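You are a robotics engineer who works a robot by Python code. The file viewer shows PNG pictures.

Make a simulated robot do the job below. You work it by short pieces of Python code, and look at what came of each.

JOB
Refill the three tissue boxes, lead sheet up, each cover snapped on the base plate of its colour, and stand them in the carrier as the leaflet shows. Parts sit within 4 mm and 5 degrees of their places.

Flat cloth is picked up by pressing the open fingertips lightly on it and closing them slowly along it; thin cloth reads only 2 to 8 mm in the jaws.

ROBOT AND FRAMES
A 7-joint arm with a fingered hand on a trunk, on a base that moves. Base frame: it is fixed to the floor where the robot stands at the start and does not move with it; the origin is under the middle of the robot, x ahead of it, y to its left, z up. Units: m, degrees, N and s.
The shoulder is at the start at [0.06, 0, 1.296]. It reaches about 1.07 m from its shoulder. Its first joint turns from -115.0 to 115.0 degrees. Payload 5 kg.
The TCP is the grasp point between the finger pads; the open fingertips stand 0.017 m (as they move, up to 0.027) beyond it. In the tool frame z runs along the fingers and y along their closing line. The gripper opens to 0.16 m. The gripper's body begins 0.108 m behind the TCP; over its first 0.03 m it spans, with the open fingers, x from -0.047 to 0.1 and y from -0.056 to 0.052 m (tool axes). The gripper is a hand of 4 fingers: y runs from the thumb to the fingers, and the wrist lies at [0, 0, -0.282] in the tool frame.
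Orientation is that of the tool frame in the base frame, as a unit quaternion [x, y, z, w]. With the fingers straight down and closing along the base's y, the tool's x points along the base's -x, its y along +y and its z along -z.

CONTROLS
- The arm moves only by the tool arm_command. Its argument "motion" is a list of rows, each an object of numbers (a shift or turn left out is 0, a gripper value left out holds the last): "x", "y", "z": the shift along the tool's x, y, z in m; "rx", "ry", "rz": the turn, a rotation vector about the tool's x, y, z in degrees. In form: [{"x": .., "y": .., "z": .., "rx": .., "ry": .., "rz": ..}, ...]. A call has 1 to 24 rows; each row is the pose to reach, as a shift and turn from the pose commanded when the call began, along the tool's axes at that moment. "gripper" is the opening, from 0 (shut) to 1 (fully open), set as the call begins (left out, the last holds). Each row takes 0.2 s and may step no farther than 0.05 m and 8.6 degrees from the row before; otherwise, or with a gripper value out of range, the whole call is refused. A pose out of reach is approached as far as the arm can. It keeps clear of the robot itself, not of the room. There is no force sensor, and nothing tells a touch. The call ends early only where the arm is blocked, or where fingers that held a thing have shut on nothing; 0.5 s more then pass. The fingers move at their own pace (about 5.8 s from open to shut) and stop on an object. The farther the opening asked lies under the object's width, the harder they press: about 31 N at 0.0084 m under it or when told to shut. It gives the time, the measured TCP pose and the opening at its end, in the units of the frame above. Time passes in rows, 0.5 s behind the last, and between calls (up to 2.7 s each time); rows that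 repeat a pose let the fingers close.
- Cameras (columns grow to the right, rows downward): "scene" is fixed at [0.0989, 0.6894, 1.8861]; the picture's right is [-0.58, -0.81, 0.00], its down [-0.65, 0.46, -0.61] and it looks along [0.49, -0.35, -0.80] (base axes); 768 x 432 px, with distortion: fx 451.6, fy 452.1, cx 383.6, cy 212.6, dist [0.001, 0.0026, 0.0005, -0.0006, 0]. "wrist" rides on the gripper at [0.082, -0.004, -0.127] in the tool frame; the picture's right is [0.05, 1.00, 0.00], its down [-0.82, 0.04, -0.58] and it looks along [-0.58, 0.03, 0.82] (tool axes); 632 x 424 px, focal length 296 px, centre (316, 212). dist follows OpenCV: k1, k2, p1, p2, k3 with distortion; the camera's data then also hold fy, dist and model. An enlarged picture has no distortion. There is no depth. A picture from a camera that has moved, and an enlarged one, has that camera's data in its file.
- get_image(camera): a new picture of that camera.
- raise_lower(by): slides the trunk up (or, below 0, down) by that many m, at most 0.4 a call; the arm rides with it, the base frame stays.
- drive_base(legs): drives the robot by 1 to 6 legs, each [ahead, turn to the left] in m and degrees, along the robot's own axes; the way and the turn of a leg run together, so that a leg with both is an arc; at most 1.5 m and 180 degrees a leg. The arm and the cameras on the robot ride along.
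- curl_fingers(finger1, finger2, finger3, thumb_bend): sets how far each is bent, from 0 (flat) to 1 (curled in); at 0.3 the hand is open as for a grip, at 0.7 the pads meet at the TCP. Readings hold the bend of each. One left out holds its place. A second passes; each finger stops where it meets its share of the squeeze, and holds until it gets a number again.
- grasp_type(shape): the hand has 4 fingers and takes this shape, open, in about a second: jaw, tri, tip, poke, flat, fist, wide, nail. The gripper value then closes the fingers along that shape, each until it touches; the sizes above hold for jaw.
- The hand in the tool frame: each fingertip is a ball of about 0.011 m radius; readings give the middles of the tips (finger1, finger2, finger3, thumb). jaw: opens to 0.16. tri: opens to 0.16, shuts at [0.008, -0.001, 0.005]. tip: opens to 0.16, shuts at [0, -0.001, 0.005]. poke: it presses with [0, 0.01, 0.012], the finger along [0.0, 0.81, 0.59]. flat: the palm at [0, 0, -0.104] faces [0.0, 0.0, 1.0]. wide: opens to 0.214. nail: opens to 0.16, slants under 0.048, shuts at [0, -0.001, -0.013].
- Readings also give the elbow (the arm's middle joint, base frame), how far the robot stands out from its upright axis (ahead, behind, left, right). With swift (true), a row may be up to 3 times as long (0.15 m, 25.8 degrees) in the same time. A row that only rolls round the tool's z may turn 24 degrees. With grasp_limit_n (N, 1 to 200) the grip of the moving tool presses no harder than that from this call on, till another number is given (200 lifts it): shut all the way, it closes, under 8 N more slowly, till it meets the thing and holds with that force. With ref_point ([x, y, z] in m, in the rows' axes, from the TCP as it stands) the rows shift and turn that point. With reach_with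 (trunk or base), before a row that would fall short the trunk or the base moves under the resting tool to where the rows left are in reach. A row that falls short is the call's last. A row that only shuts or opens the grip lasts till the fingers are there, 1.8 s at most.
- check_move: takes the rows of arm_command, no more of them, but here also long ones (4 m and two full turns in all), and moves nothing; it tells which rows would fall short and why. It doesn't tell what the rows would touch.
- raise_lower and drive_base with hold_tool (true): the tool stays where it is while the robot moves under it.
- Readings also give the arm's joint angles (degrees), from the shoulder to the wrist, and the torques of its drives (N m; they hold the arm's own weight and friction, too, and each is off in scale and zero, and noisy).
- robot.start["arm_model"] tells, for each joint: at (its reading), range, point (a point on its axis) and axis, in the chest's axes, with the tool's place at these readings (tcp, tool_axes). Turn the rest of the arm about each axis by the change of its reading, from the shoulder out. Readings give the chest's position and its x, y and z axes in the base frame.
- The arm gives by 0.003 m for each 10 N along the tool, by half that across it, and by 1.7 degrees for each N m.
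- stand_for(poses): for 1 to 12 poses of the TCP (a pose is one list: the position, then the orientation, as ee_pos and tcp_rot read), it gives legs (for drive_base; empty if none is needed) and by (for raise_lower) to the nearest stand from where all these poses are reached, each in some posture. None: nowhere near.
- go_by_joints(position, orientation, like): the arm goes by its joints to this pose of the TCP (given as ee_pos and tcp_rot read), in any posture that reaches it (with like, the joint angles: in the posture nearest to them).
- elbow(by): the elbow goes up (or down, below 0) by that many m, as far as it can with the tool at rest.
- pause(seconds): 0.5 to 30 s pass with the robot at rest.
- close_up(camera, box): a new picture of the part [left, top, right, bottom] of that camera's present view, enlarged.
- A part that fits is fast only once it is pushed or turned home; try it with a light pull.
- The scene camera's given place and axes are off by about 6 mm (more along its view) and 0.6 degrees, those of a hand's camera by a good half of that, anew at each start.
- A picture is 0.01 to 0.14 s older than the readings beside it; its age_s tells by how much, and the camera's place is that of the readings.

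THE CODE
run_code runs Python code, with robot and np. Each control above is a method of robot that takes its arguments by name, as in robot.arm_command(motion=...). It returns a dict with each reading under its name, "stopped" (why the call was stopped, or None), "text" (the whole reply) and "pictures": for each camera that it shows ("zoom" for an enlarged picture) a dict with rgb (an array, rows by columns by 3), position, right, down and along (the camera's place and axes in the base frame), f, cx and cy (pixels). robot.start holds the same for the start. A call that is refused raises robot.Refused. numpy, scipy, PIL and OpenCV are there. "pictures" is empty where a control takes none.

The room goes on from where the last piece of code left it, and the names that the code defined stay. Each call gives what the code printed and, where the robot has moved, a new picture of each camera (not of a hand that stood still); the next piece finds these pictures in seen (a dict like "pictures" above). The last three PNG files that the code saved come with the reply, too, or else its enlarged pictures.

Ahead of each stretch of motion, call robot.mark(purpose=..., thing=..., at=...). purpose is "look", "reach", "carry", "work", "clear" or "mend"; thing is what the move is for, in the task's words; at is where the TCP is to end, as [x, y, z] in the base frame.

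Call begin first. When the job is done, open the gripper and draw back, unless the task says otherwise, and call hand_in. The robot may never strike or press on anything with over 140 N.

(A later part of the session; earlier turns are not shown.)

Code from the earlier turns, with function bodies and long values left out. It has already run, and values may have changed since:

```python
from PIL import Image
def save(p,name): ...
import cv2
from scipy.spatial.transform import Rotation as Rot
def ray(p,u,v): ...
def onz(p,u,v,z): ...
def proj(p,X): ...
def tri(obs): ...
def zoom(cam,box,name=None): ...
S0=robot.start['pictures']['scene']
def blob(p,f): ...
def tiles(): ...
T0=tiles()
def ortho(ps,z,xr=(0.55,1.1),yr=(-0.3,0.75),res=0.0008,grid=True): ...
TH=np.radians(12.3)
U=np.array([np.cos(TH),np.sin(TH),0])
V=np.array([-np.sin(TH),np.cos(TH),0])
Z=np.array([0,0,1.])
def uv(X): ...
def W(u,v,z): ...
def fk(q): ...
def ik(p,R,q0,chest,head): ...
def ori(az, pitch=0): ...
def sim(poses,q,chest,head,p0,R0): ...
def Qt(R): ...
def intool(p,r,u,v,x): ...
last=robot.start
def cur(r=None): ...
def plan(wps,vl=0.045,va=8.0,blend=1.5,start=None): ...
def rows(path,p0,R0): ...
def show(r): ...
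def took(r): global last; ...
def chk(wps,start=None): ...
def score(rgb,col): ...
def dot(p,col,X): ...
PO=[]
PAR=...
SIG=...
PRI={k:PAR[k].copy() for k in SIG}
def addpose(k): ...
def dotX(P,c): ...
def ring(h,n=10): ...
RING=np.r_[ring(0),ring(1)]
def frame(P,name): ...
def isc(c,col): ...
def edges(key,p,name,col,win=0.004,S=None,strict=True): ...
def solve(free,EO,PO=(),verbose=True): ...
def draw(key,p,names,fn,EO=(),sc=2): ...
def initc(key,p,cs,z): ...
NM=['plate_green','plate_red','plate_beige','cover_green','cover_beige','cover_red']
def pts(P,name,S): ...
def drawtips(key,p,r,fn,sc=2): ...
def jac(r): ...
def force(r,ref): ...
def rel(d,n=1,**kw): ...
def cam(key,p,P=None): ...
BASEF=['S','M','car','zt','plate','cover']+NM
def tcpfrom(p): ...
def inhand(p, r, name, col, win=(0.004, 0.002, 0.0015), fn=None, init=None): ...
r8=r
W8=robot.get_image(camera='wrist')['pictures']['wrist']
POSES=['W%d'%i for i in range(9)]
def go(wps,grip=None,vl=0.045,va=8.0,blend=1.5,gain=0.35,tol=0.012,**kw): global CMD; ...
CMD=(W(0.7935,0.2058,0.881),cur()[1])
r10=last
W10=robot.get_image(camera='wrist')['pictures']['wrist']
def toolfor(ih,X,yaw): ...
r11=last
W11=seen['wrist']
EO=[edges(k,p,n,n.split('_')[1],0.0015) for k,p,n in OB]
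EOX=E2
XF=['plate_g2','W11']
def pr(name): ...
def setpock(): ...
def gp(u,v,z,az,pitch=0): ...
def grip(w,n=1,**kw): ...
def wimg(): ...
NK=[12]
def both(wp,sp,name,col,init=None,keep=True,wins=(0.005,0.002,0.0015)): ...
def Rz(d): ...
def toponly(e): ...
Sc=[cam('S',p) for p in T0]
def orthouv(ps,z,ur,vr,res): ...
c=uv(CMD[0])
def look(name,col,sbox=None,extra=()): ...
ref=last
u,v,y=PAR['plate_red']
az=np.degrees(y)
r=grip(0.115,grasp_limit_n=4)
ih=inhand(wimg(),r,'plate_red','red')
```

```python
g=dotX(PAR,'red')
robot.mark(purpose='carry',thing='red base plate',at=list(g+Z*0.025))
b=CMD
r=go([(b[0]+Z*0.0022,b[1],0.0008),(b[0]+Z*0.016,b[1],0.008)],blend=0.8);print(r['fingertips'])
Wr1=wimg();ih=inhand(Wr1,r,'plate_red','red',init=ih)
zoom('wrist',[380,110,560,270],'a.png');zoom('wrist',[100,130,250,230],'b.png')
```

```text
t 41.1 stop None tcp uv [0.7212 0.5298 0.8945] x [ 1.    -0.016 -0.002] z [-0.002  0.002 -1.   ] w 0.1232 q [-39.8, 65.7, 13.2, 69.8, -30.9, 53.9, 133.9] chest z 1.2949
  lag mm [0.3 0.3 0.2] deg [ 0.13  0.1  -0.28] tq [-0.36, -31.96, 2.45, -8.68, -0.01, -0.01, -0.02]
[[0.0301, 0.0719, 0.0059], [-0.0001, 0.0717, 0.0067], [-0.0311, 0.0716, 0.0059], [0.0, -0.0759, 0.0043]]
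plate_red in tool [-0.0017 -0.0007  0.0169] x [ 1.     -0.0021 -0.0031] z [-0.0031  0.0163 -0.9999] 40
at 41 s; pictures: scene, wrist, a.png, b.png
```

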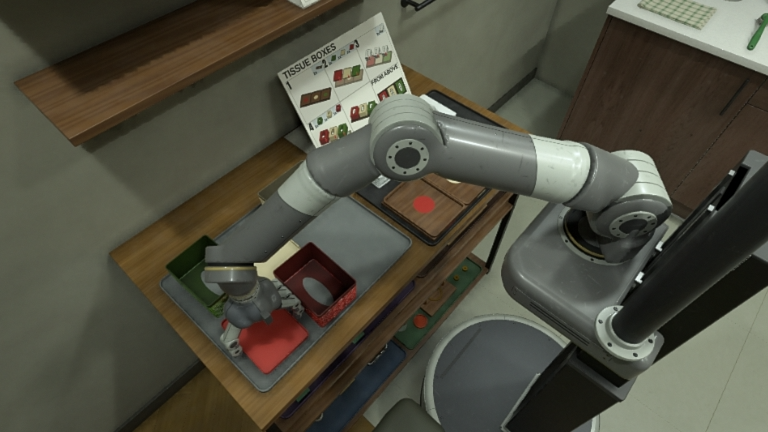

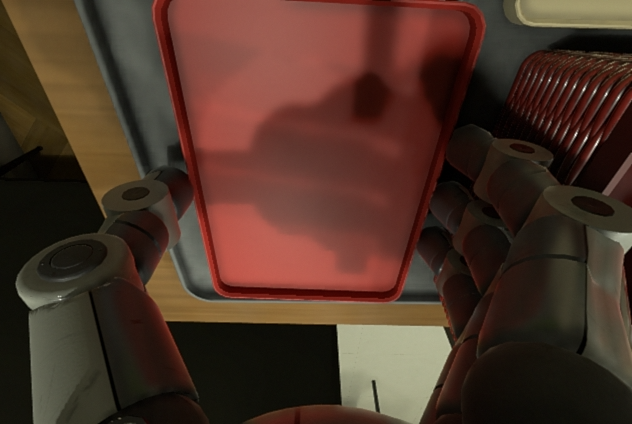

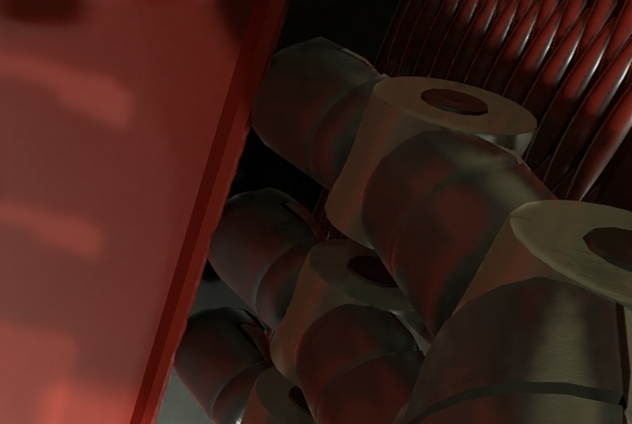

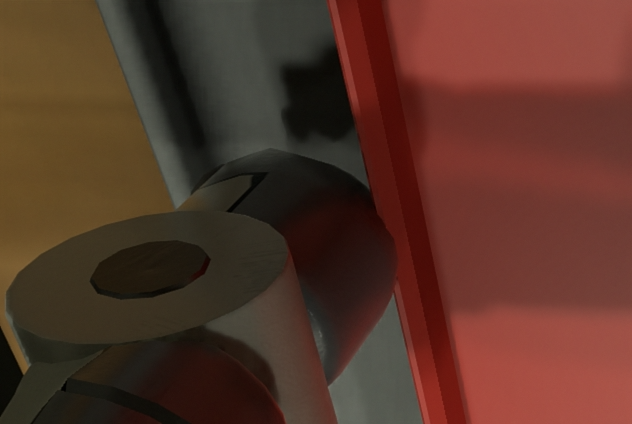

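```python
za=zoom('wrist',[140,0,500,320]);ia=inhand(za,last,'plate_red','red',init=ih)
r=took(robot.pause(seconds=2));print(r['fingertips'])
zb=zoom('wrist',[140,0,500,320]);ib=inhand(zb,last,'plate_red','red',init=ih)
d=np.abs(za['rgb'].astype(int)-zb['rgb'].astype(int));Image.fromarray(np.clip(d*5,0,255).astype(np.uint8)).save('a.png')
```

```text
plate_red in tool [-0.0015 -0.0009  0.0168] x [ 1.     -0.0015 -0.0001] z [-0.0001  0.013  -0.9999] 38
t 43.1 stop None tcp uv [0.7211 0.529  0.8939] x [ 1.    -0.016 -0.002] z [-0.002  0.    -1.   ] w 0.1232 q [-39.8, 65.7, 13.2, 69.7, -30.9, 54.0, 133.9] chest z 1.2949
[[0.0301, 0.0719, 0.0059], [-0.0001, 0.0717, 0.0067], [-0.0311, 0.0716, 0.0059], [0.0, -0.0759, 0.0043]]
plate_red in tool [-0.0015 -0.0009  0.0168] x [ 1.     -0.0009 -0.0001] z [-0.0001  0.0119 -0.9999] 39
at 43 s; pictures: scene, wrist, a.png
```

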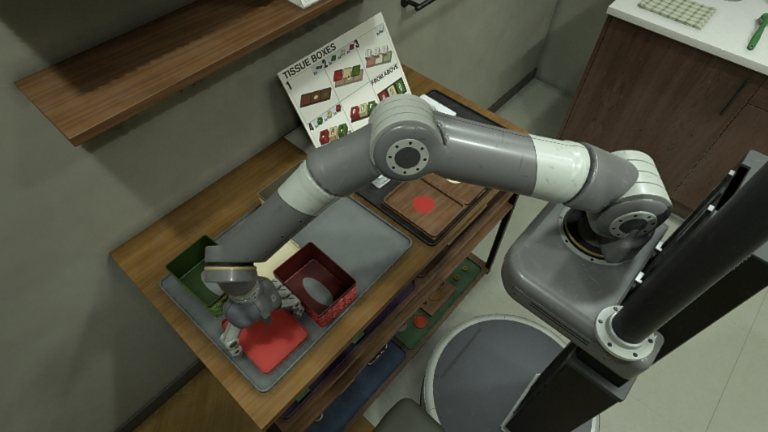

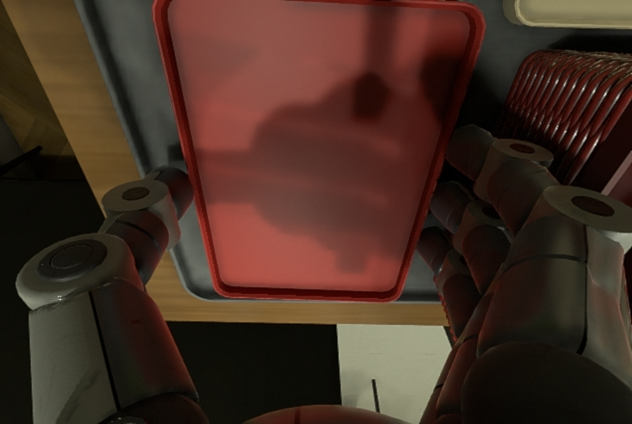

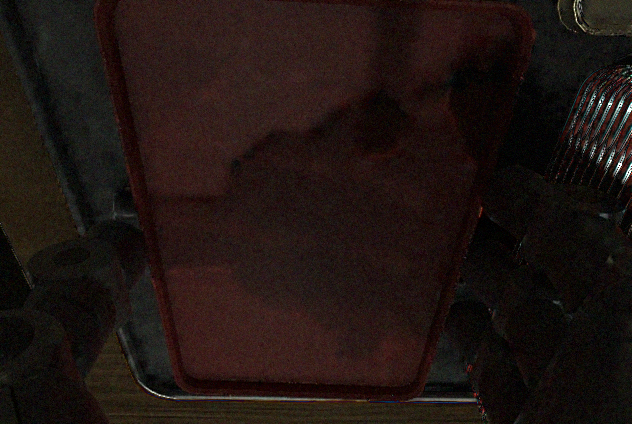

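```python
ih=ib
def toolfor(ih,X,yaw,lev=1.0):
    Ro=Rot.from_euler('z',TH+yaw).as_matrix();R=Ro@ih[1].T
    if lev<1:
        a=np.cross(R[:,2],-Z);R=Rot.from_rotvec(a*(1-lev)).as_matrix()@R
    return X-R@ih[0],R
pA=toolfor(ih,dotX(PAR,'red')+Z*0.014,PAR['car'][2],0.5);b=CMD
r=go([(b[0]+Z*0.085,b[1],0.035),(W(0.70,0.22,0.98),pA[1]),(pA[0]+Z*0.022+V*0.01,pA[1]),pA+(0.02,)],vl=0.04,blend=2)
def bbox(name,m=14,camn='scene'):
    x=proj(cam('S',S0),pts(PAR,name,RING));a=x.min(0)-m;b=x.max(0)+m
    return [int(max(0,a[0])),int(max(0,a[1])),int(min(768,b[0])),int(min(432,b[1]))]
wp=wimg();ih=inhand(wp,r,'plate_red','red',init=ih);pr('plate_tmp')
sp=zoom('scene',bbox('plate_tmp'));nm,k,E=both(wp,sp,'plate_tmp','red');pr('pock_red')
draw('S',sp,[nm,'pock_red'],'b.png',E)
```

```text
t 47.5 stop None tcp uv [ 0.6838 -0.0029  0.9061] x [ 1.     0.006 -0.003] z [-0.003 -0.012 -1.   ] w 0.1232 q [12.3, 41.8, 8.4, 124.8, -28.7, 17.5, 103.3] chest z 1.2953
  lag mm [-0.7  1.8 -0.9] deg [-0.33  0.19 -0.05] tq [0.3, -22.9, 1.23, -3.76, 0.04, -0.07, 0.07]
plate_red in tool [-0.0062  0.001   0.0165] x [ 0.9991  0.018  -0.038 ] z [-0.0387  0.0387 -0.9985] 30
plate_tmp [ 0.6792 -0.0055  0.8883] x [ 0.999 -0.012  0.034] z [-0.035 -0.028  0.999]
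plate_x15 [ 0.6832 -0.0038  0.8862] x [ 1.     0.005 -0.01 ] z [0.01  0.014 1.   ]
  n [25, 47] noise [ 0.0002 -0.0003  0.0004 -0.0002 -0.0001  0.0002]
pock_red [ 0.683  -0.0039  0.8762] x [1.    0.008 0.   ] z [0. 0. 1.]
at 47 s; pictures: scene, wrist, b.png
```

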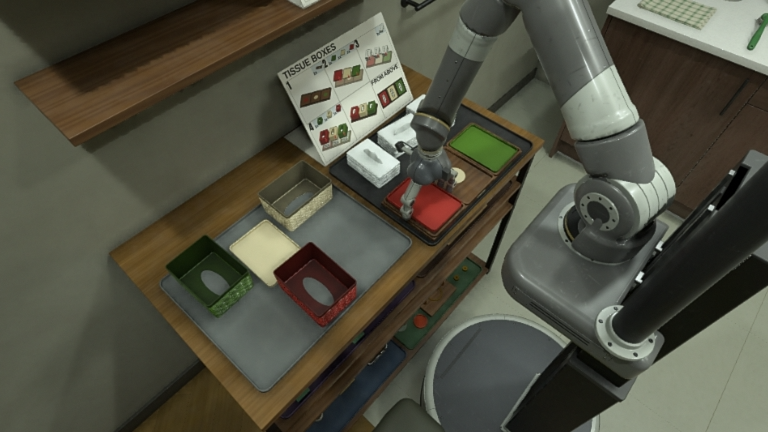

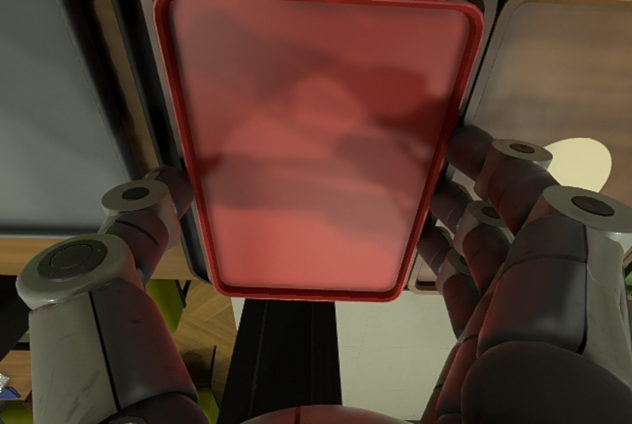

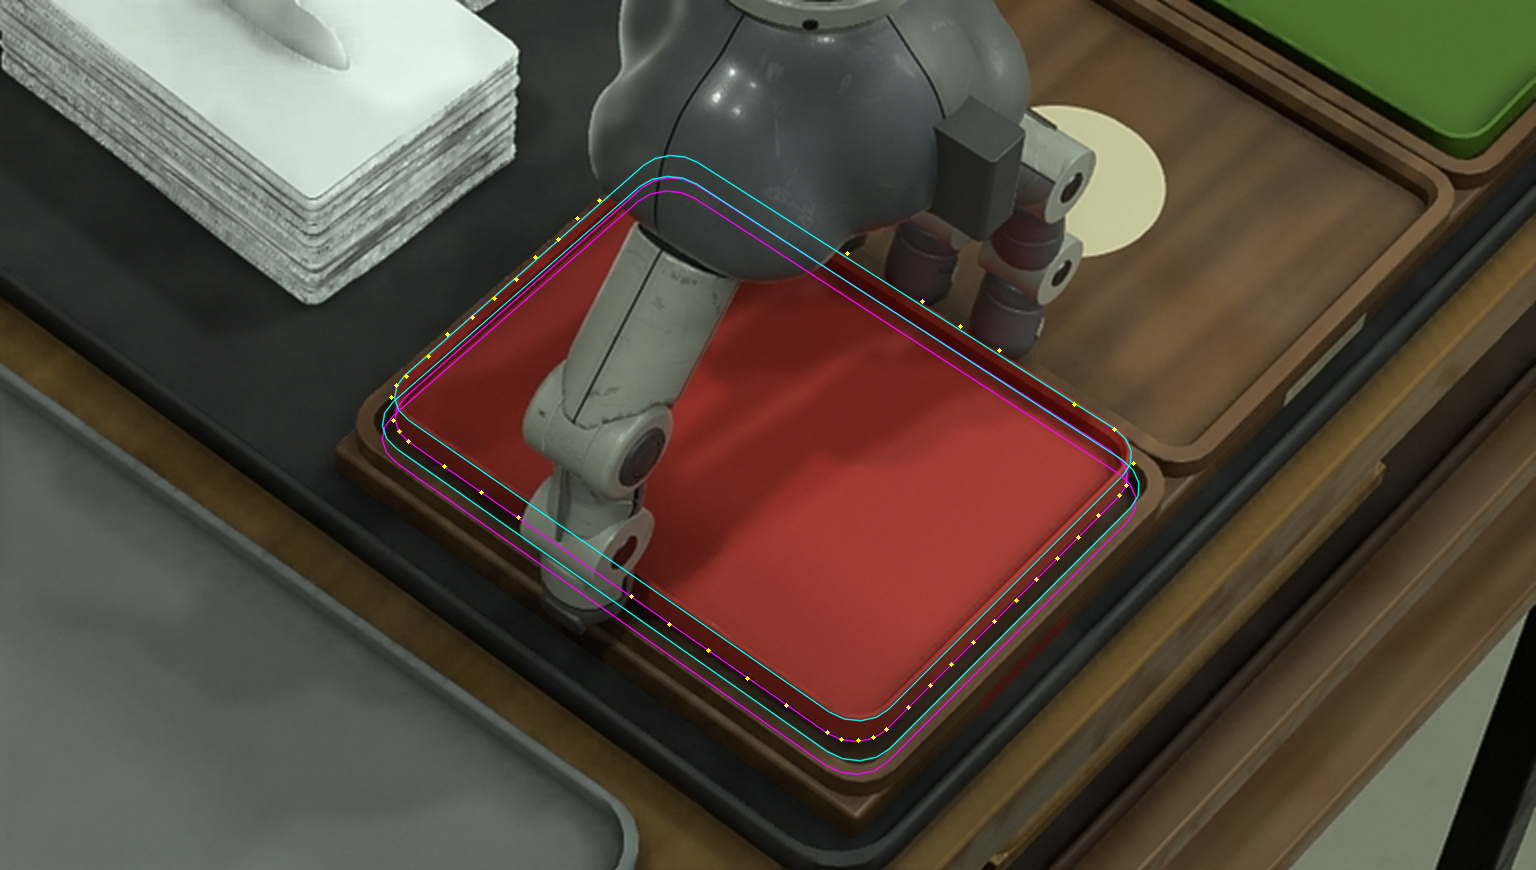

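```python
del EOX[-2:];del XF[-2:]
go([(CMD[0]+W(0.0005,-0.0013,-0.0065),CMD[1],0.005)],blend=0.5)
robot.mark(purpose='clear',thing='red base plate',at=list(CMD[0]+Z*0.05))
r=grip(0.134)
def isc(c,col):
    r,g,b=c;s=r+g+b+10
    if col=='green': return g>r*1.08 and (g-b)/s>0.14
    if col=='red': return (r-g)/s>0.17 and (g-b)/s<0.07
    if col=='beige': return (g-b)/s>0.035 and abs(r-g)/s<0.04
    if col=='white': return s>330 and abs(r-b)/s<0.04
    return True
def seated(name,col,fn='b.png'):
    sp=zoom('scene',bbox(name));SIG[name]=np.array([.01,.01,.1,.0001]);PRI[name]=PAR[name].copy()
    for w in (0.003,0.0015,0.001):
        E=[toponly(edges('S',sp,name,col,w))];solve([name],E,verbose=False)
    print(name,PAR[name],'pocket',PAR['pock_'+col]);draw('S',sp,[name],fn,E);return sp
PAR['plate_R']=PAR['pock_red'].copy();sp=seated('plate_R','red')
```

```text
t 48.1 stop None tcp uv [ 0.6835 -0.0066  0.902 ] x [1.    0.004 0.004] z [ 0.004 -0.002 -1.   ] w 0.123 q [12.7, 42.4, 8.3, 124.8, -28.5, 16.3, 103.3] chest z 1.2947
  lag mm [-1.2 -1.2  1.8] deg [ 0.32 -0.28 -0.15] tq [-0.22, -20.18, 0.63, -4.06, 0.06, -0.1, 0.07]
t 49.4 stop None tcp uv [ 0.6847 -0.0045  0.9   ] x [1.    0.004 0.001] z [ 0.001 -0.006 -1.   ] w 0.1346 q [12.0, 42.5, 7.8, 124.8, -28.6, 16.1, 103.7] chest z 1.2946
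  tips [[0.0305, 0.0776, 0.0065], [-0.0001, 0.0791, 0.0054], [-0.0292, 0.0793, 0.0057], [0.0007, -0.0827, 0.0047]]
plate_R [ 0.6853 -0.0059  0.007   0.8762] pocket [ 0.683  -0.0039  0.0076  0.8762]
at 49 s; pictures: scene, wrist, b.png
```

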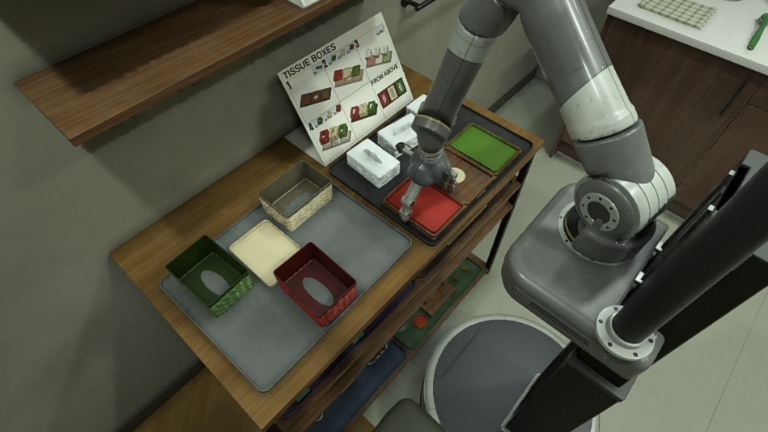

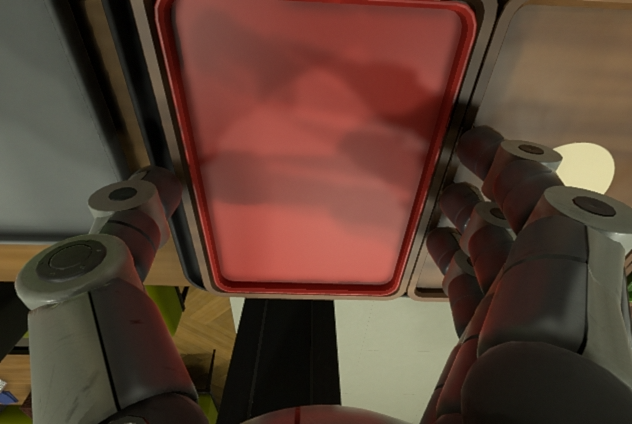

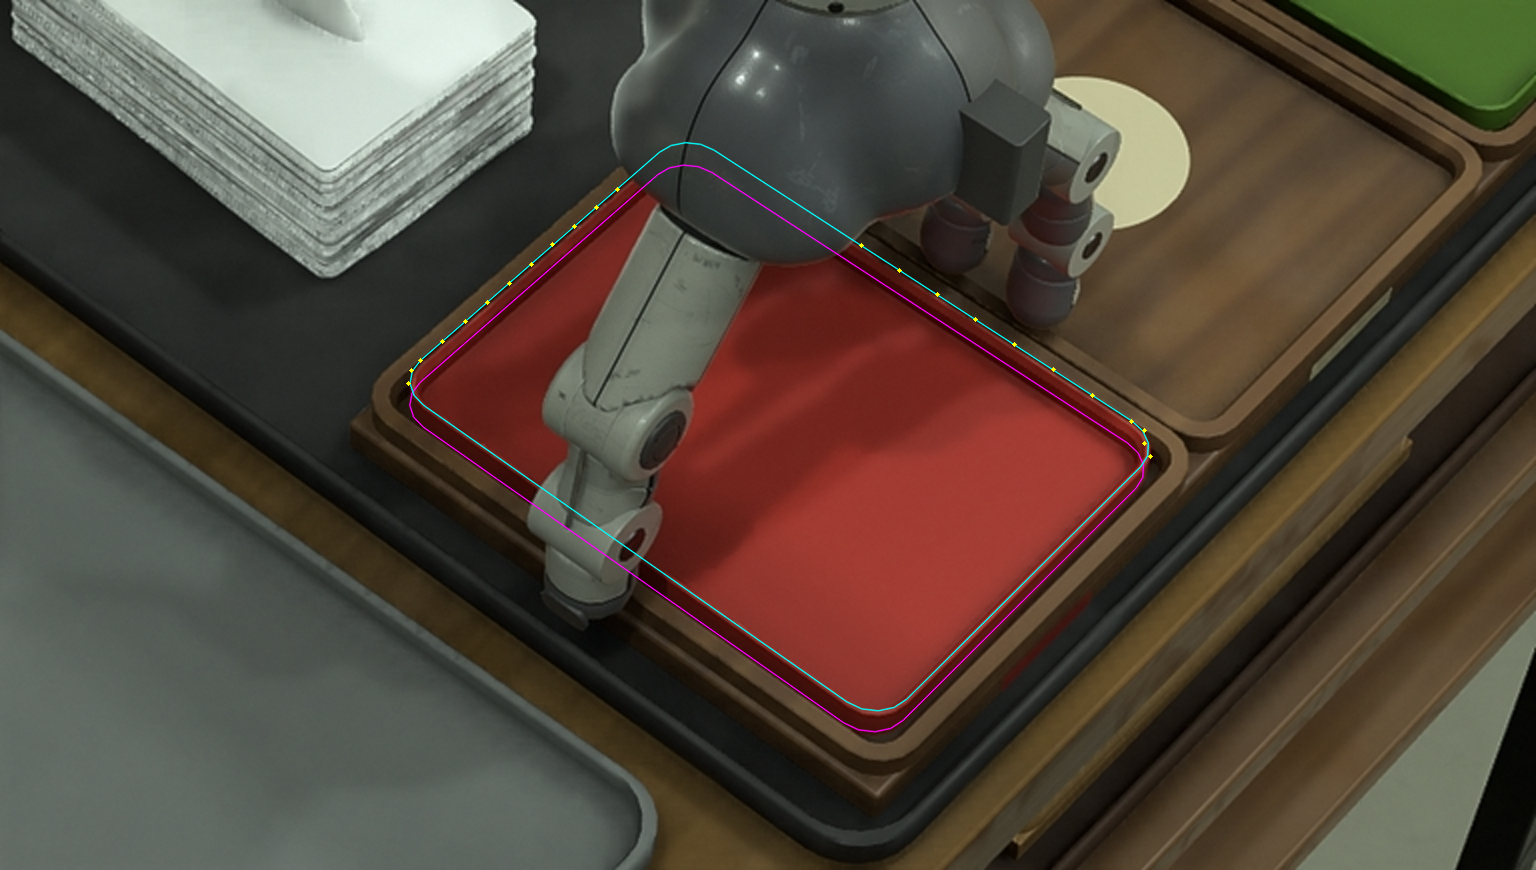

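```python
u,v,y=PAR['plate_beige'];azb=180+np.degrees(y);c=uv(CMD[0])
wp_=[gp(c[0],c[1],0.935,0),gp(0.76,0.14,0.99,90),gp(0.866,0.358,0.975,azb),gp(0.869,0.358,0.90,azb)+(0.025,)]
chk(wp_,CMD)
robot.mark(purpose='reach',thing='beige base plate',at=list(W(0.871,0.358,0.883)))
r=go(wp_,grip=0.1305,va=8.4);print(r['fingertips'])
wp,ih=look('plate_beige','beige',extra=['cover_beige','cover_green','cover_red'])
draw(XF[-1],wp,['plate_beige','cover_beige','cover_green','cover_red'],'a.png',EOX)
```

```text
would fall short: row 3, 4 (row 3: the arm would meet the robot's body; short by 0.039 m and 44.0 degrees; another posture of the arm reaches the last pose; with reach_with the robot looks for a place from which the rows are in reach)
fingertips at the last pose, as now bent (base frame): [[0.726, 0.604, 0.893], [0.755, 0.612, 0.893], [0.784, 0.619, 0.893], [0.791, 0.455, 0.895]]
t 52.6 stop None tcp uv [0.7751 0.1733 0.9864] x [-0.244  0.97   0.001] z [ 0.001  0.001 -1.   ] w 0.1307 q [14.5, 46.1, 38.1, 106.7, -54.5, 49.0, 20.9] chest z 1.2958
t 55.6 stop None tcp uv [0.8687 0.3586 0.899 ] x [-1.   -0.01 -0.  ] z [ 0.     0.004 -1.   ] w 0.1307 q [-5.9, 74.1, 42.5, 66.7, -68.7, 66.9, -55.0] chest z 1.296
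  lag mm [-0.3  0.6 -1. ] deg [ 0.23 -0.02 -0.04] tq [-0.04, -31.63, 7.27, -6.3, 0.05, -0.16, 0.05]
[[0.0307, 0.0759, 0.0056], [-0.0001, 0.0763, 0.0072], [-0.0302, 0.0755, 0.0068], [0.0005, -0.078, 0.0036]]
S [ 0.0044  0.0032  0.008  -0.0076 -0.0034 -0.0055] M [ 0.0004 -0.0021  0.0007 -0.0016 -0.0029  0.001 ] noise [ 0.0006  0.0001  0.0004  0.0001 -0.0009 -0.0003]
plate_beige [0.8876 0.3875 0.8629] x [1.    0.012 0.   ] z [0. 0. 1.]
plate_beige in tool [-0.0191  0.0305  0.0344] x [-1.      0.0029  0.0059] z [-0.0059  0.0008 -1.    ] 54
at 56 s; pictures: scene, wrist, a.png
```

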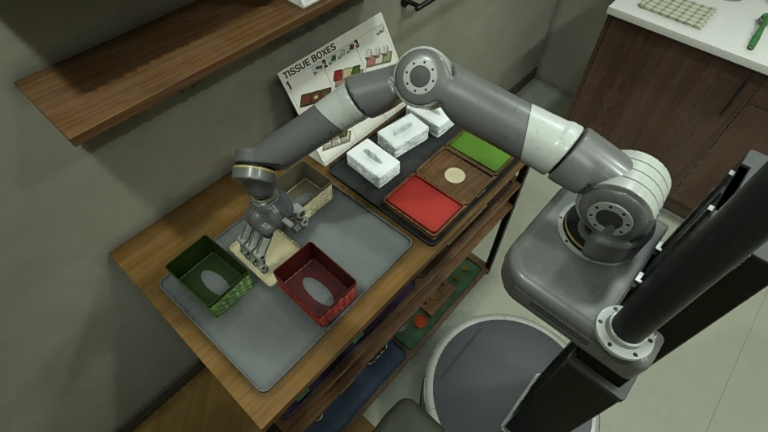

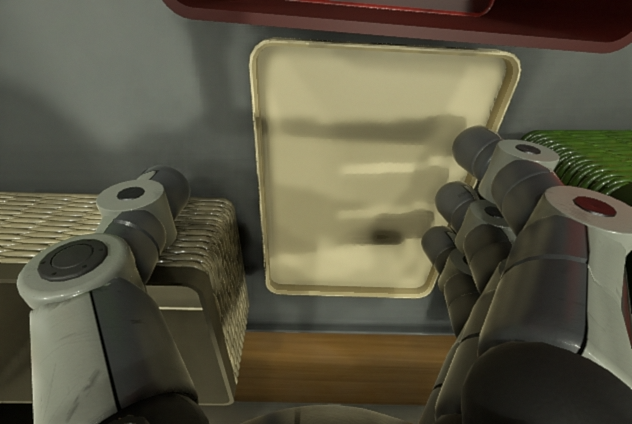

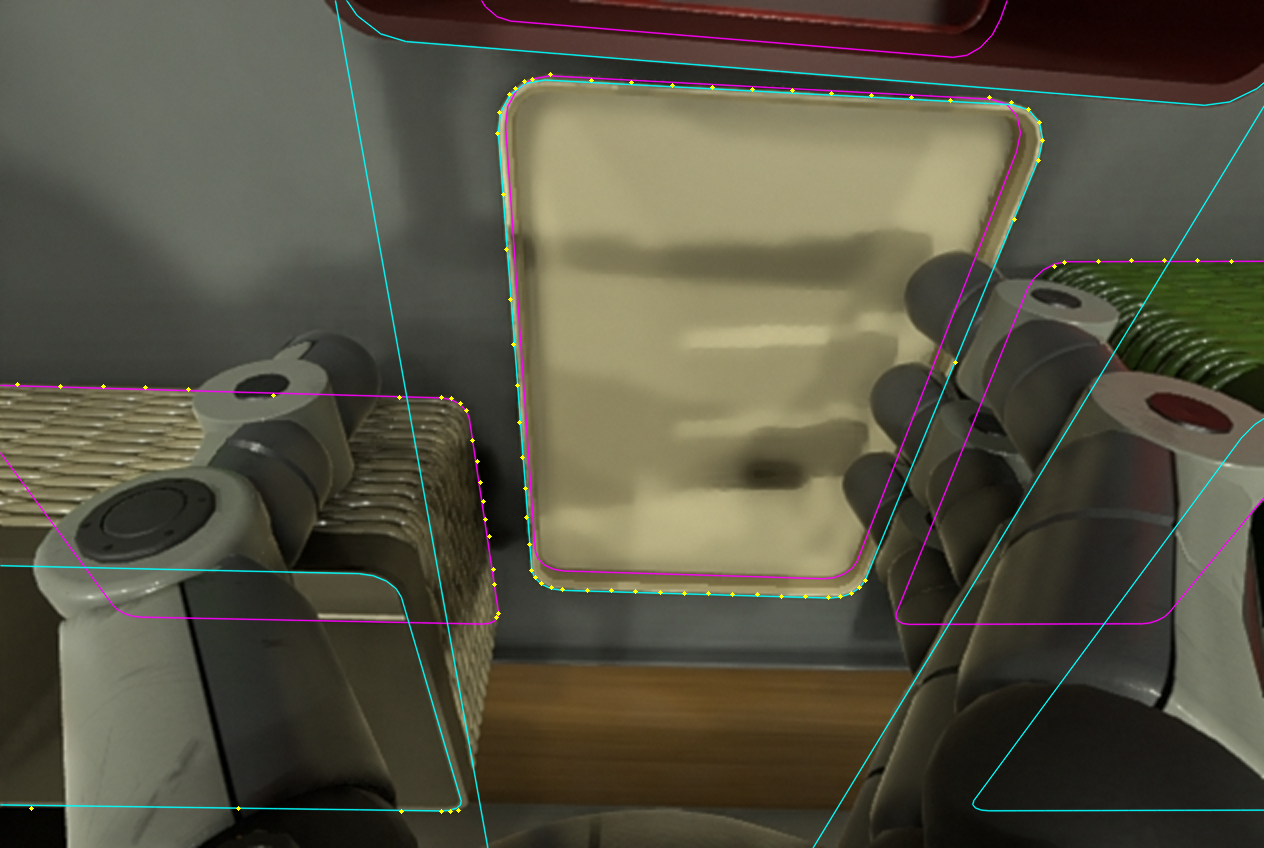

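```python
ref=last
robot.mark(purpose='work',thing='beige base plate',at=list(W(0.871,0.345,0.882)))
r=go([gp(0.871,0.358,0.8815,azb)+(0.01,)],gain=0);print(force(r,ref))
r=go([gp(0.871,0.3450,0.8815,azb)+(0.005,)],gain=0,blend=0.8);print(force(r,ref))
wp=wimg();PAR['plate_b2']=PAR['plate_beige'].copy();PAR['plate_b2'][1]-=0.009
ih=inhand(wp,r,'plate_b2','beige',win=(0.008,0.003,0.0015),fn='a.png');pr('plate_tmp')
```

```text
t 56.6 stop None tcp uv [0.8703 0.3588 0.8825] x [-1.    -0.008 -0.001] z [ 0.001  0.012 -1.   ] w 0.1307 q [-6.2, 75.9, 42.0, 65.5, -68.6, 65.5, -55.1] chest z 1.2961
  lag mm [-0.7  0.8  1. ] deg [ 0.68 -0.07 -0.15] tq [0.3, -29.59, 6.11, -5.05, 0.02, -0.14, 0.19]
[0.8 0.9 2.8]
t 57.8 stop None tcp uv [0.8698 0.3475 0.8827] x [-1.   -0.01  0.  ] z [-0.001  0.014 -1.   ] w 0.1308 q [-4.7, 75.1, 41.9, 67.6, -68.5, 64.3, -54.8] chest z 1.296
  lag mm [-1.2  2.5  1.2] deg [ 0.81  0.03 -0.04] tq [0.77, -29.12, 5.21, -4.74, -0.27, 0.13, 0.07]
[1.2 2.1 3.4]
plate_b2 in tool [-0.0187  0.0411  0.024 ] x [-0.9983  0.0056 -0.0572] z [ 0.0572  0.0061 -0.9983] 50
plate_tmp [0.8893 0.3863 0.8583] x [0.998 0.014 0.057] z [-0.057 -0.007  0.998]
at 58 s; pictures: scene, wrist, a.png
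```

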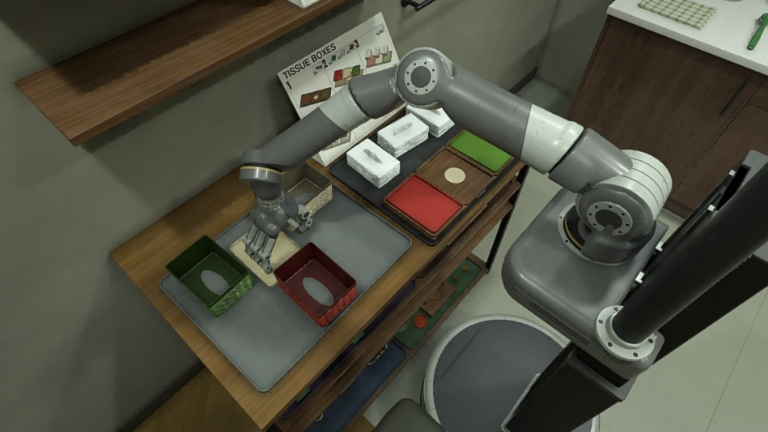

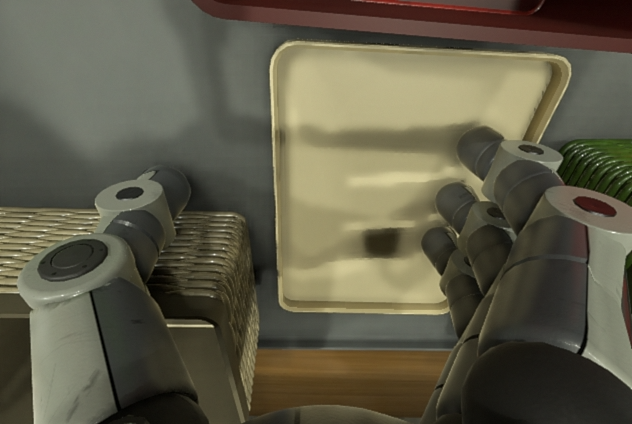

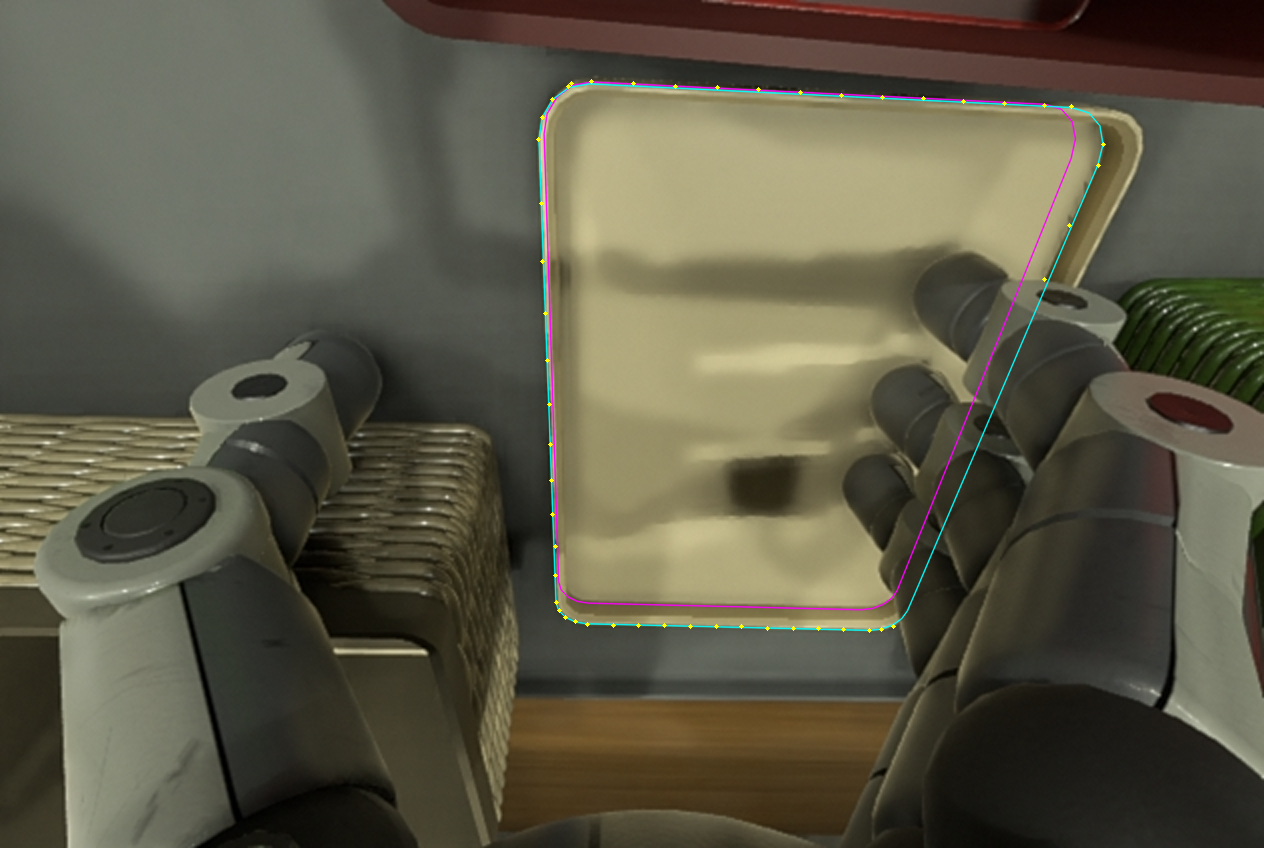

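```python
Rr=Rot.from_rotvec(-U*np.radians(6)).as_matrix()@ori(azb);print(uv(Rr[:,2]))
tipT=np.array([0,0.076,0.0063])
def bytip(u,v,z): return W(u,v,z)-Rr@tipT,Rr
robot.mark(purpose='work',thing='beige base plate',at=list(bytip(0.871,0.320,0.8775)[0]))
r=go([bytip(0.871,0.41,0.880)+(0.02,),bytip(0.871,0.342,0.8778)+(0.03,),bytip(0.871,0.320,0.8778)+(0.007,)],blend=1);print(force(r,ref),r['fingertips'])
def flat(name,col,wp,wins=(0.004,0.002,0.0015),fn=None):
    for w in wins:
        E=[edges('Wx',wp,name,col,w)];solve([name],E,verbose=False)
    print(name,PAR[name],len(E[0][3]))
    if fn: draw('Wx',wp,[name],fn,E)
PAR['plate_b2']=PAR['plate_beige'].copy();PAR['plate_b2'][1]-=0.011
wp=wimg();flat('plate_b2','beige',wp,fn='a.png')
sp=zoom('scene',bbox('plate_b2'));draw('S',sp,['plate_b2','cover_green','cover_beige'],'b.png')
```

```text
[ 0.     -0.1045 -0.9945]
t 59.8 stop None tcp uv [0.8719 0.2446 0.8922] x [-1.    -0.01   0.003] z [-0.002 -0.096 -0.995] w 0.1313 q [1.8, 69.8, 38.5, 76.3, -70.7, 64.6, -55.7] chest z 1.2955
  lag mm [ 0.1 -0.5  0.2] deg [ 0.48  0.1  -0.03] tq [1.01, -29.2, 5.16, -6.43, -0.43, 0.37, 0.01]
[-1.3  1.6  4.7] [[0.0294, 0.0761, 0.0057], [-0.0003, 0.0763, 0.0057], [-0.0304, 0.0758, 0.0053], [0.0005, -0.078, 0.0036]]
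plate_b2 [0.8881 0.3752 0.0249] 14
at 60 s; pictures: scene, wrist, a.png, b.png
```

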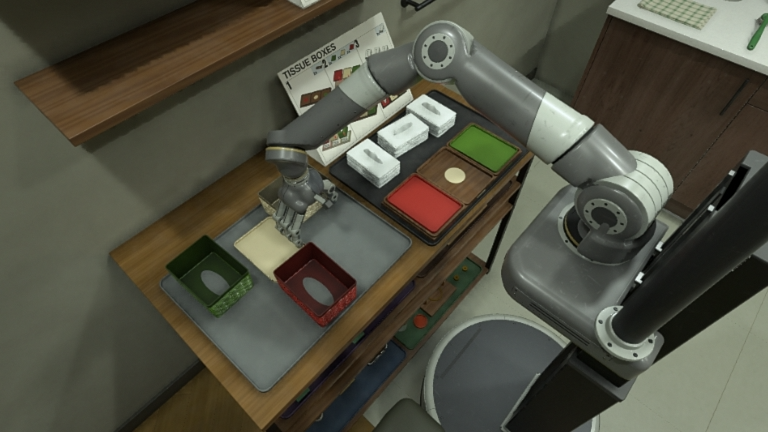

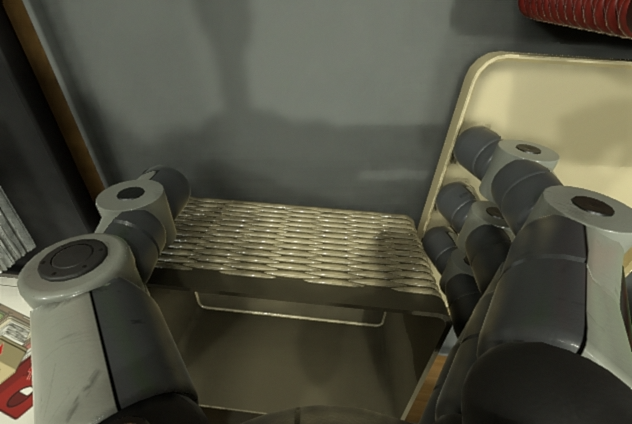

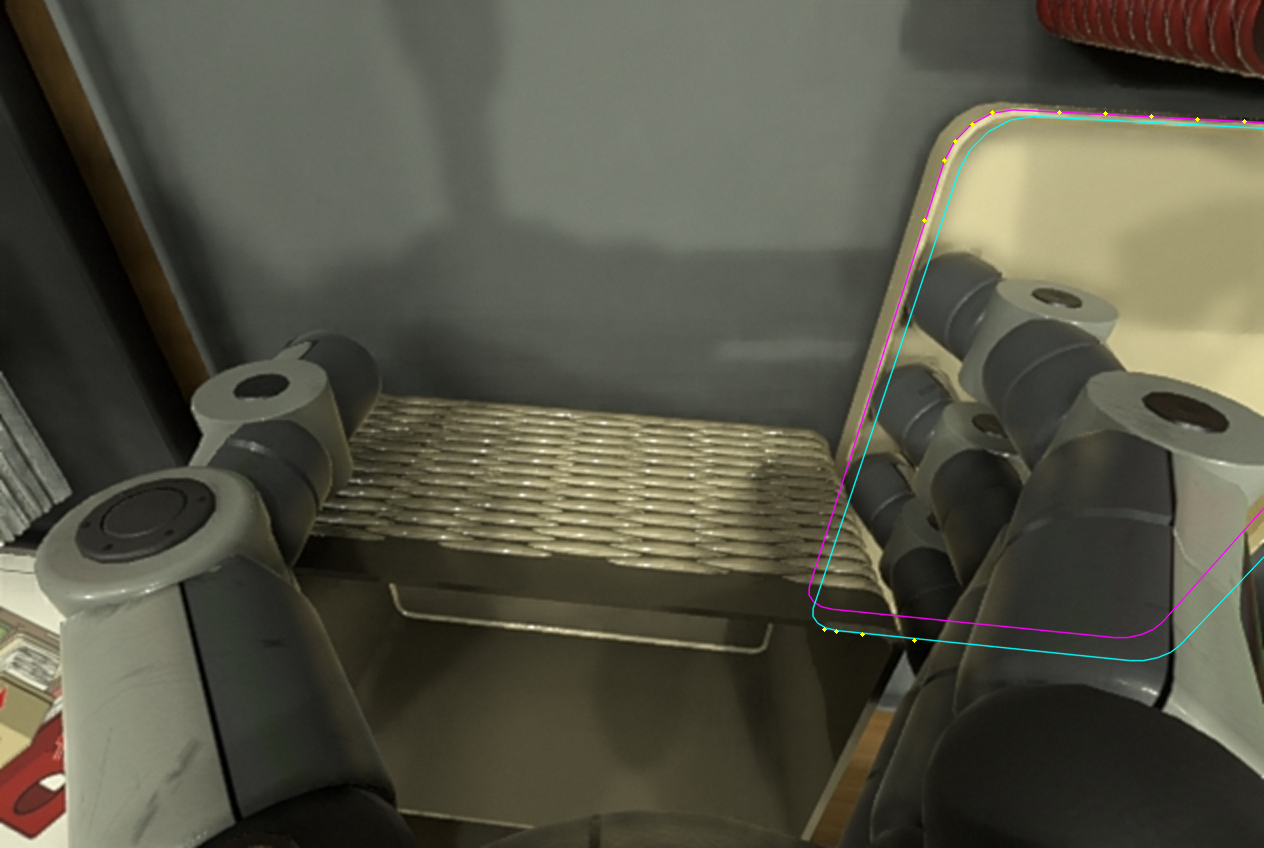

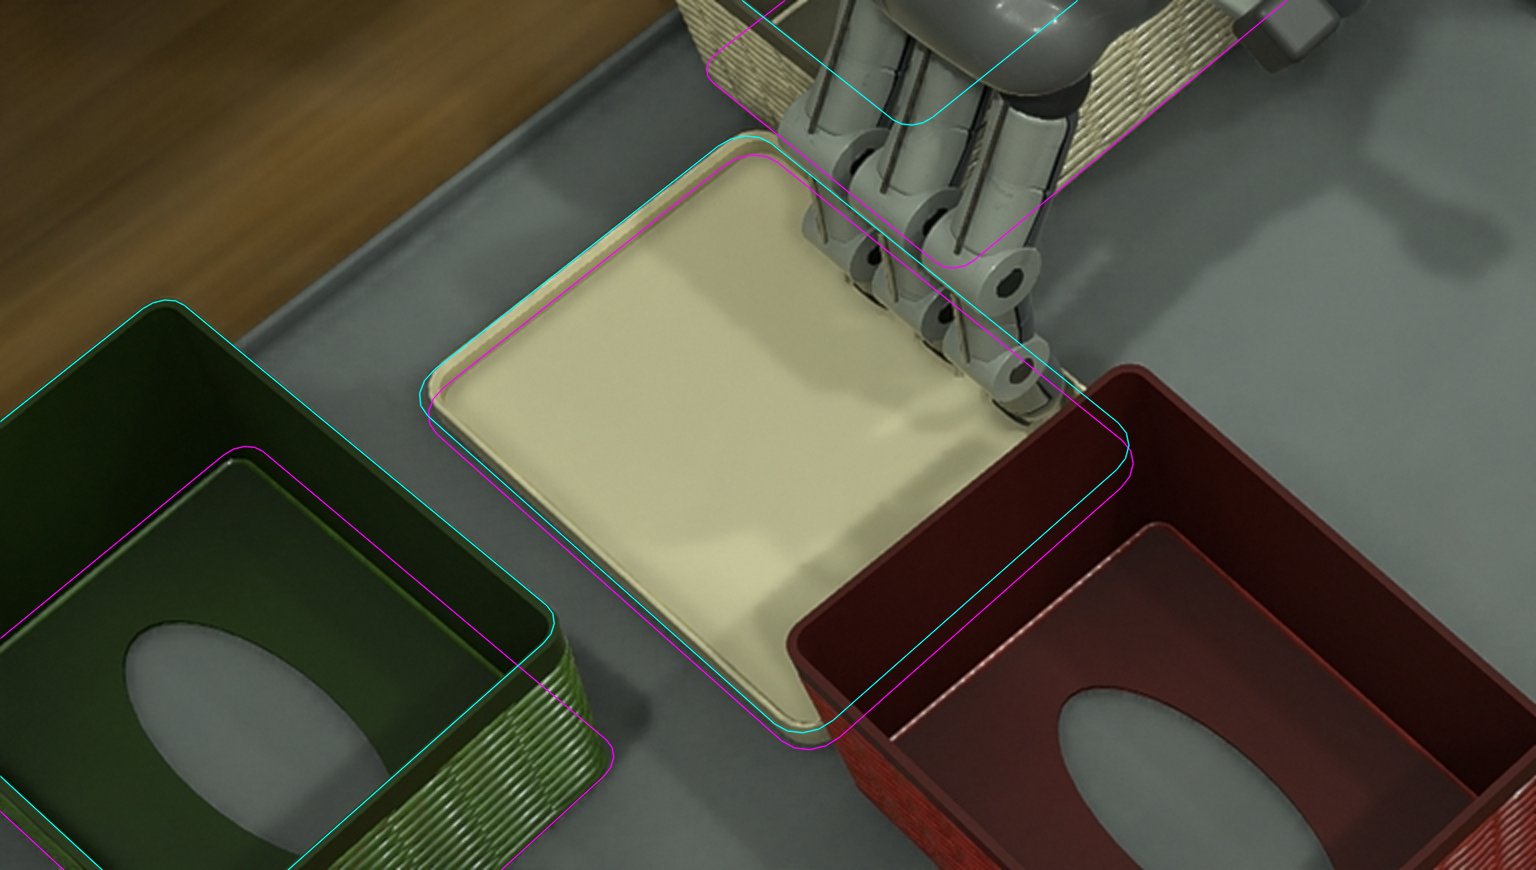

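```python
PAR['plate_b2']=np.array([0.8876,0.373,0.018])
for w in (0.002,0.0012):
    E=[edges('S',sp,'plate_b2','beige',w)];solve(['plate_b2'],E,verbose=False)
print(PAR['plate_b2']);u,v,y=PAR['plate_b2'];azb=180+np.degrees(y);ug=0.873;vg=v+(ug-u)*y+0.0005
robot.mark(purpose='reach',thing='beige base plate',at=list(W(ug,vg,0.879)))
r=go([bytip(0.871,0.34,0.893)+(0.025,),gp(ug,vg,0.904,azb),gp(ug,vg,0.895,azb)+(0.012,)],blend=1.2)
wp=wimg();ih=inhand(wp,r,'plate_b2','beige',win=(0.0025,0.0015),fn='a.png');print(r['fingertips'])
```

```text
[0.8881 0.3726 0.0128]
t 61.2 stop None tcp uv [0.8747 0.3732 0.8944] x [-1.    -0.014  0.003] z [-0.003 -0.008 -1.   ] w 0.1306 q [-8.9, 75.9, 41.6, 62.1, -68.4, 69.0, -56.7] chest z 1.2956
  lag mm [ 1.7  0.3 -0.6] deg [-0.44  0.16  0.05] tq [0.55, -33.48, 6.71, -7.26, -0.12, -0.33, -0.02]
plate_b2 in tool [-0.0144  0.0001  0.0293] x [-1.      0.0013  0.0027] z [-0.0027 -0.0095 -1.    ] 61
[[0.0299, 0.0755, 0.0053], [-0.0003, 0.0763, 0.0057], [-0.0312, 0.0755, 0.0062], [0.0005, -0.078, 0.0036]]
at 61 s; pictures: scene, wrist, a.png
```

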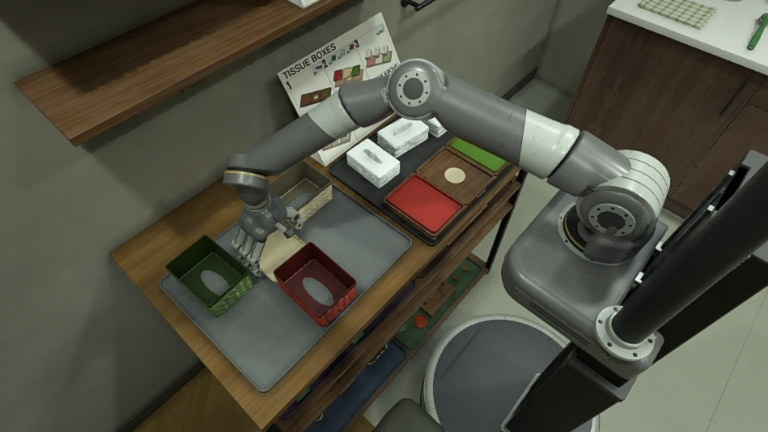

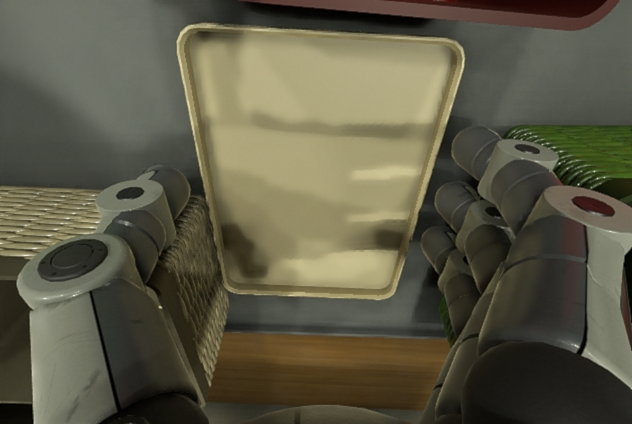

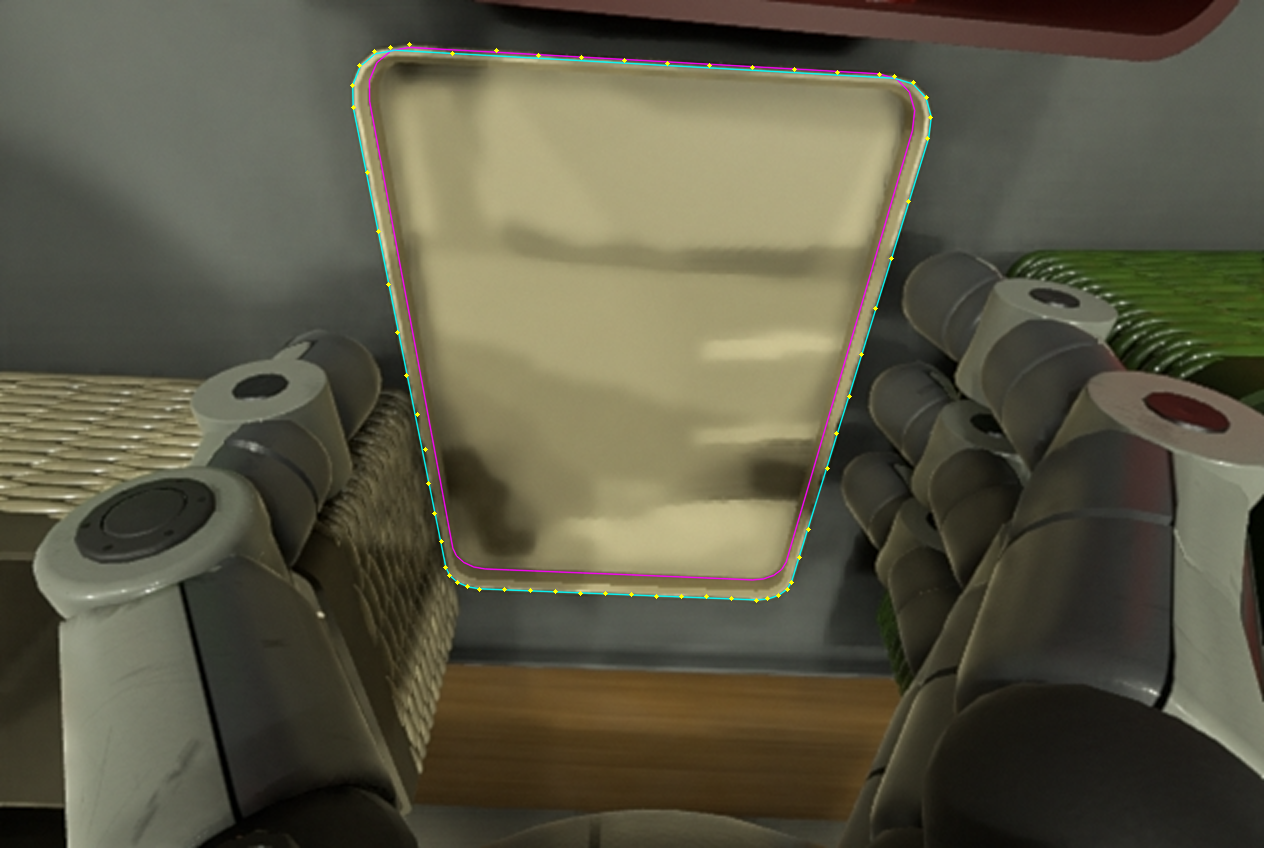

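```python
ref=last
r=go([gp(ug,vg+0.0007,0.8788,azb)+(0.01,)],gain=0.0);print(force(r,ref))
r=grip(0.115,grasp_limit_n=5);print(force(r,ref))
ih=inhand(wimg(),r,'plate_b2','beige',win=(0.0025,0.0015))
robot.mark(purpose='carry',thing='beige base plate',at=list(dotX(PAR,'beige')+Z*0.025-U*0.014))
b=CMD
r=go([(b[0]+Z*0.002,b[1],0.001),(b[0]+Z*0.016+V*0.0025,b[1],0.008)],blend=0.8);print(r['fingertips'])
ih=inhand(wimg(),r,'plate_b2','beige',init=ih,win=(0.0025,0.0015))
```

```text
t 62.4 stop None tcp uv [0.8731 0.3738 0.8816] x [-1.    -0.01  -0.001] z [ 0.001  0.006 -1.   ] w 0.1301 q [-8.7, 77.0, 41.5, 62.1, -68.2, 66.9, -55.9] chest z 1.296
  lag mm [0.1 0.2 2.8] deg [ 0.34 -0.03 -0.18] tq [-0.09, -27.89, 6.03, -5.22, -0.05, -0.46, 0.0]
[ 0.1 -1.6  8.4]
t 63.4 stop None tcp uv [0.8724 0.3749 0.8814] x [-1.    -0.01  -0.003] z [ 0.003  0.006 -1.   ] w 0.1251 q [-8.8, 77.0, 41.5, 62.1, -68.3, 66.9, -55.8] chest z 1.2959
  tips [[0.0296, 0.0727, 0.0059], [0.0001, 0.0725, 0.0067], [-0.0297, 0.0729, 0.0068], [-0.0004, -0.0756, 0.0042]]
[1.  0.1 9. ]
plate_b2 in tool [-0.0151 -0.0012  0.0164] x [-1.      0.0018  0.0094] z [-0.0094  0.0041 -0.9999] 60
t 64.9 stop None tcp uv [0.8723 0.3761 0.8948] x [-1.    -0.014 -0.002] z [ 0.002 -0.    -1.   ] w 0.1243 q [-8.9, 75.5, 41.4, 63.0, -67.9, 67.9, -55.9] chest z 1.2956
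  lag mm [-0.7  0.  -0. ] deg [-0.01 -0.11  0.05] tq [-0.16, -33.29, 6.56, -6.74, 0.11, 0.04, 0.04]
[[0.0315, 0.0712, 0.0068], [-0.0002, 0.0728, 0.0064], [-0.0296, 0.0721, 0.0071], [-0.0004, -0.0756, 0.0042]]
plate_b2 in tool [-0.0149 -0.0015  0.0167] x [-1.      0.0003  0.0096] z [-0.0096  0.0033 -0.9999] 62
at 65 s; pictures: scene, wrist
```

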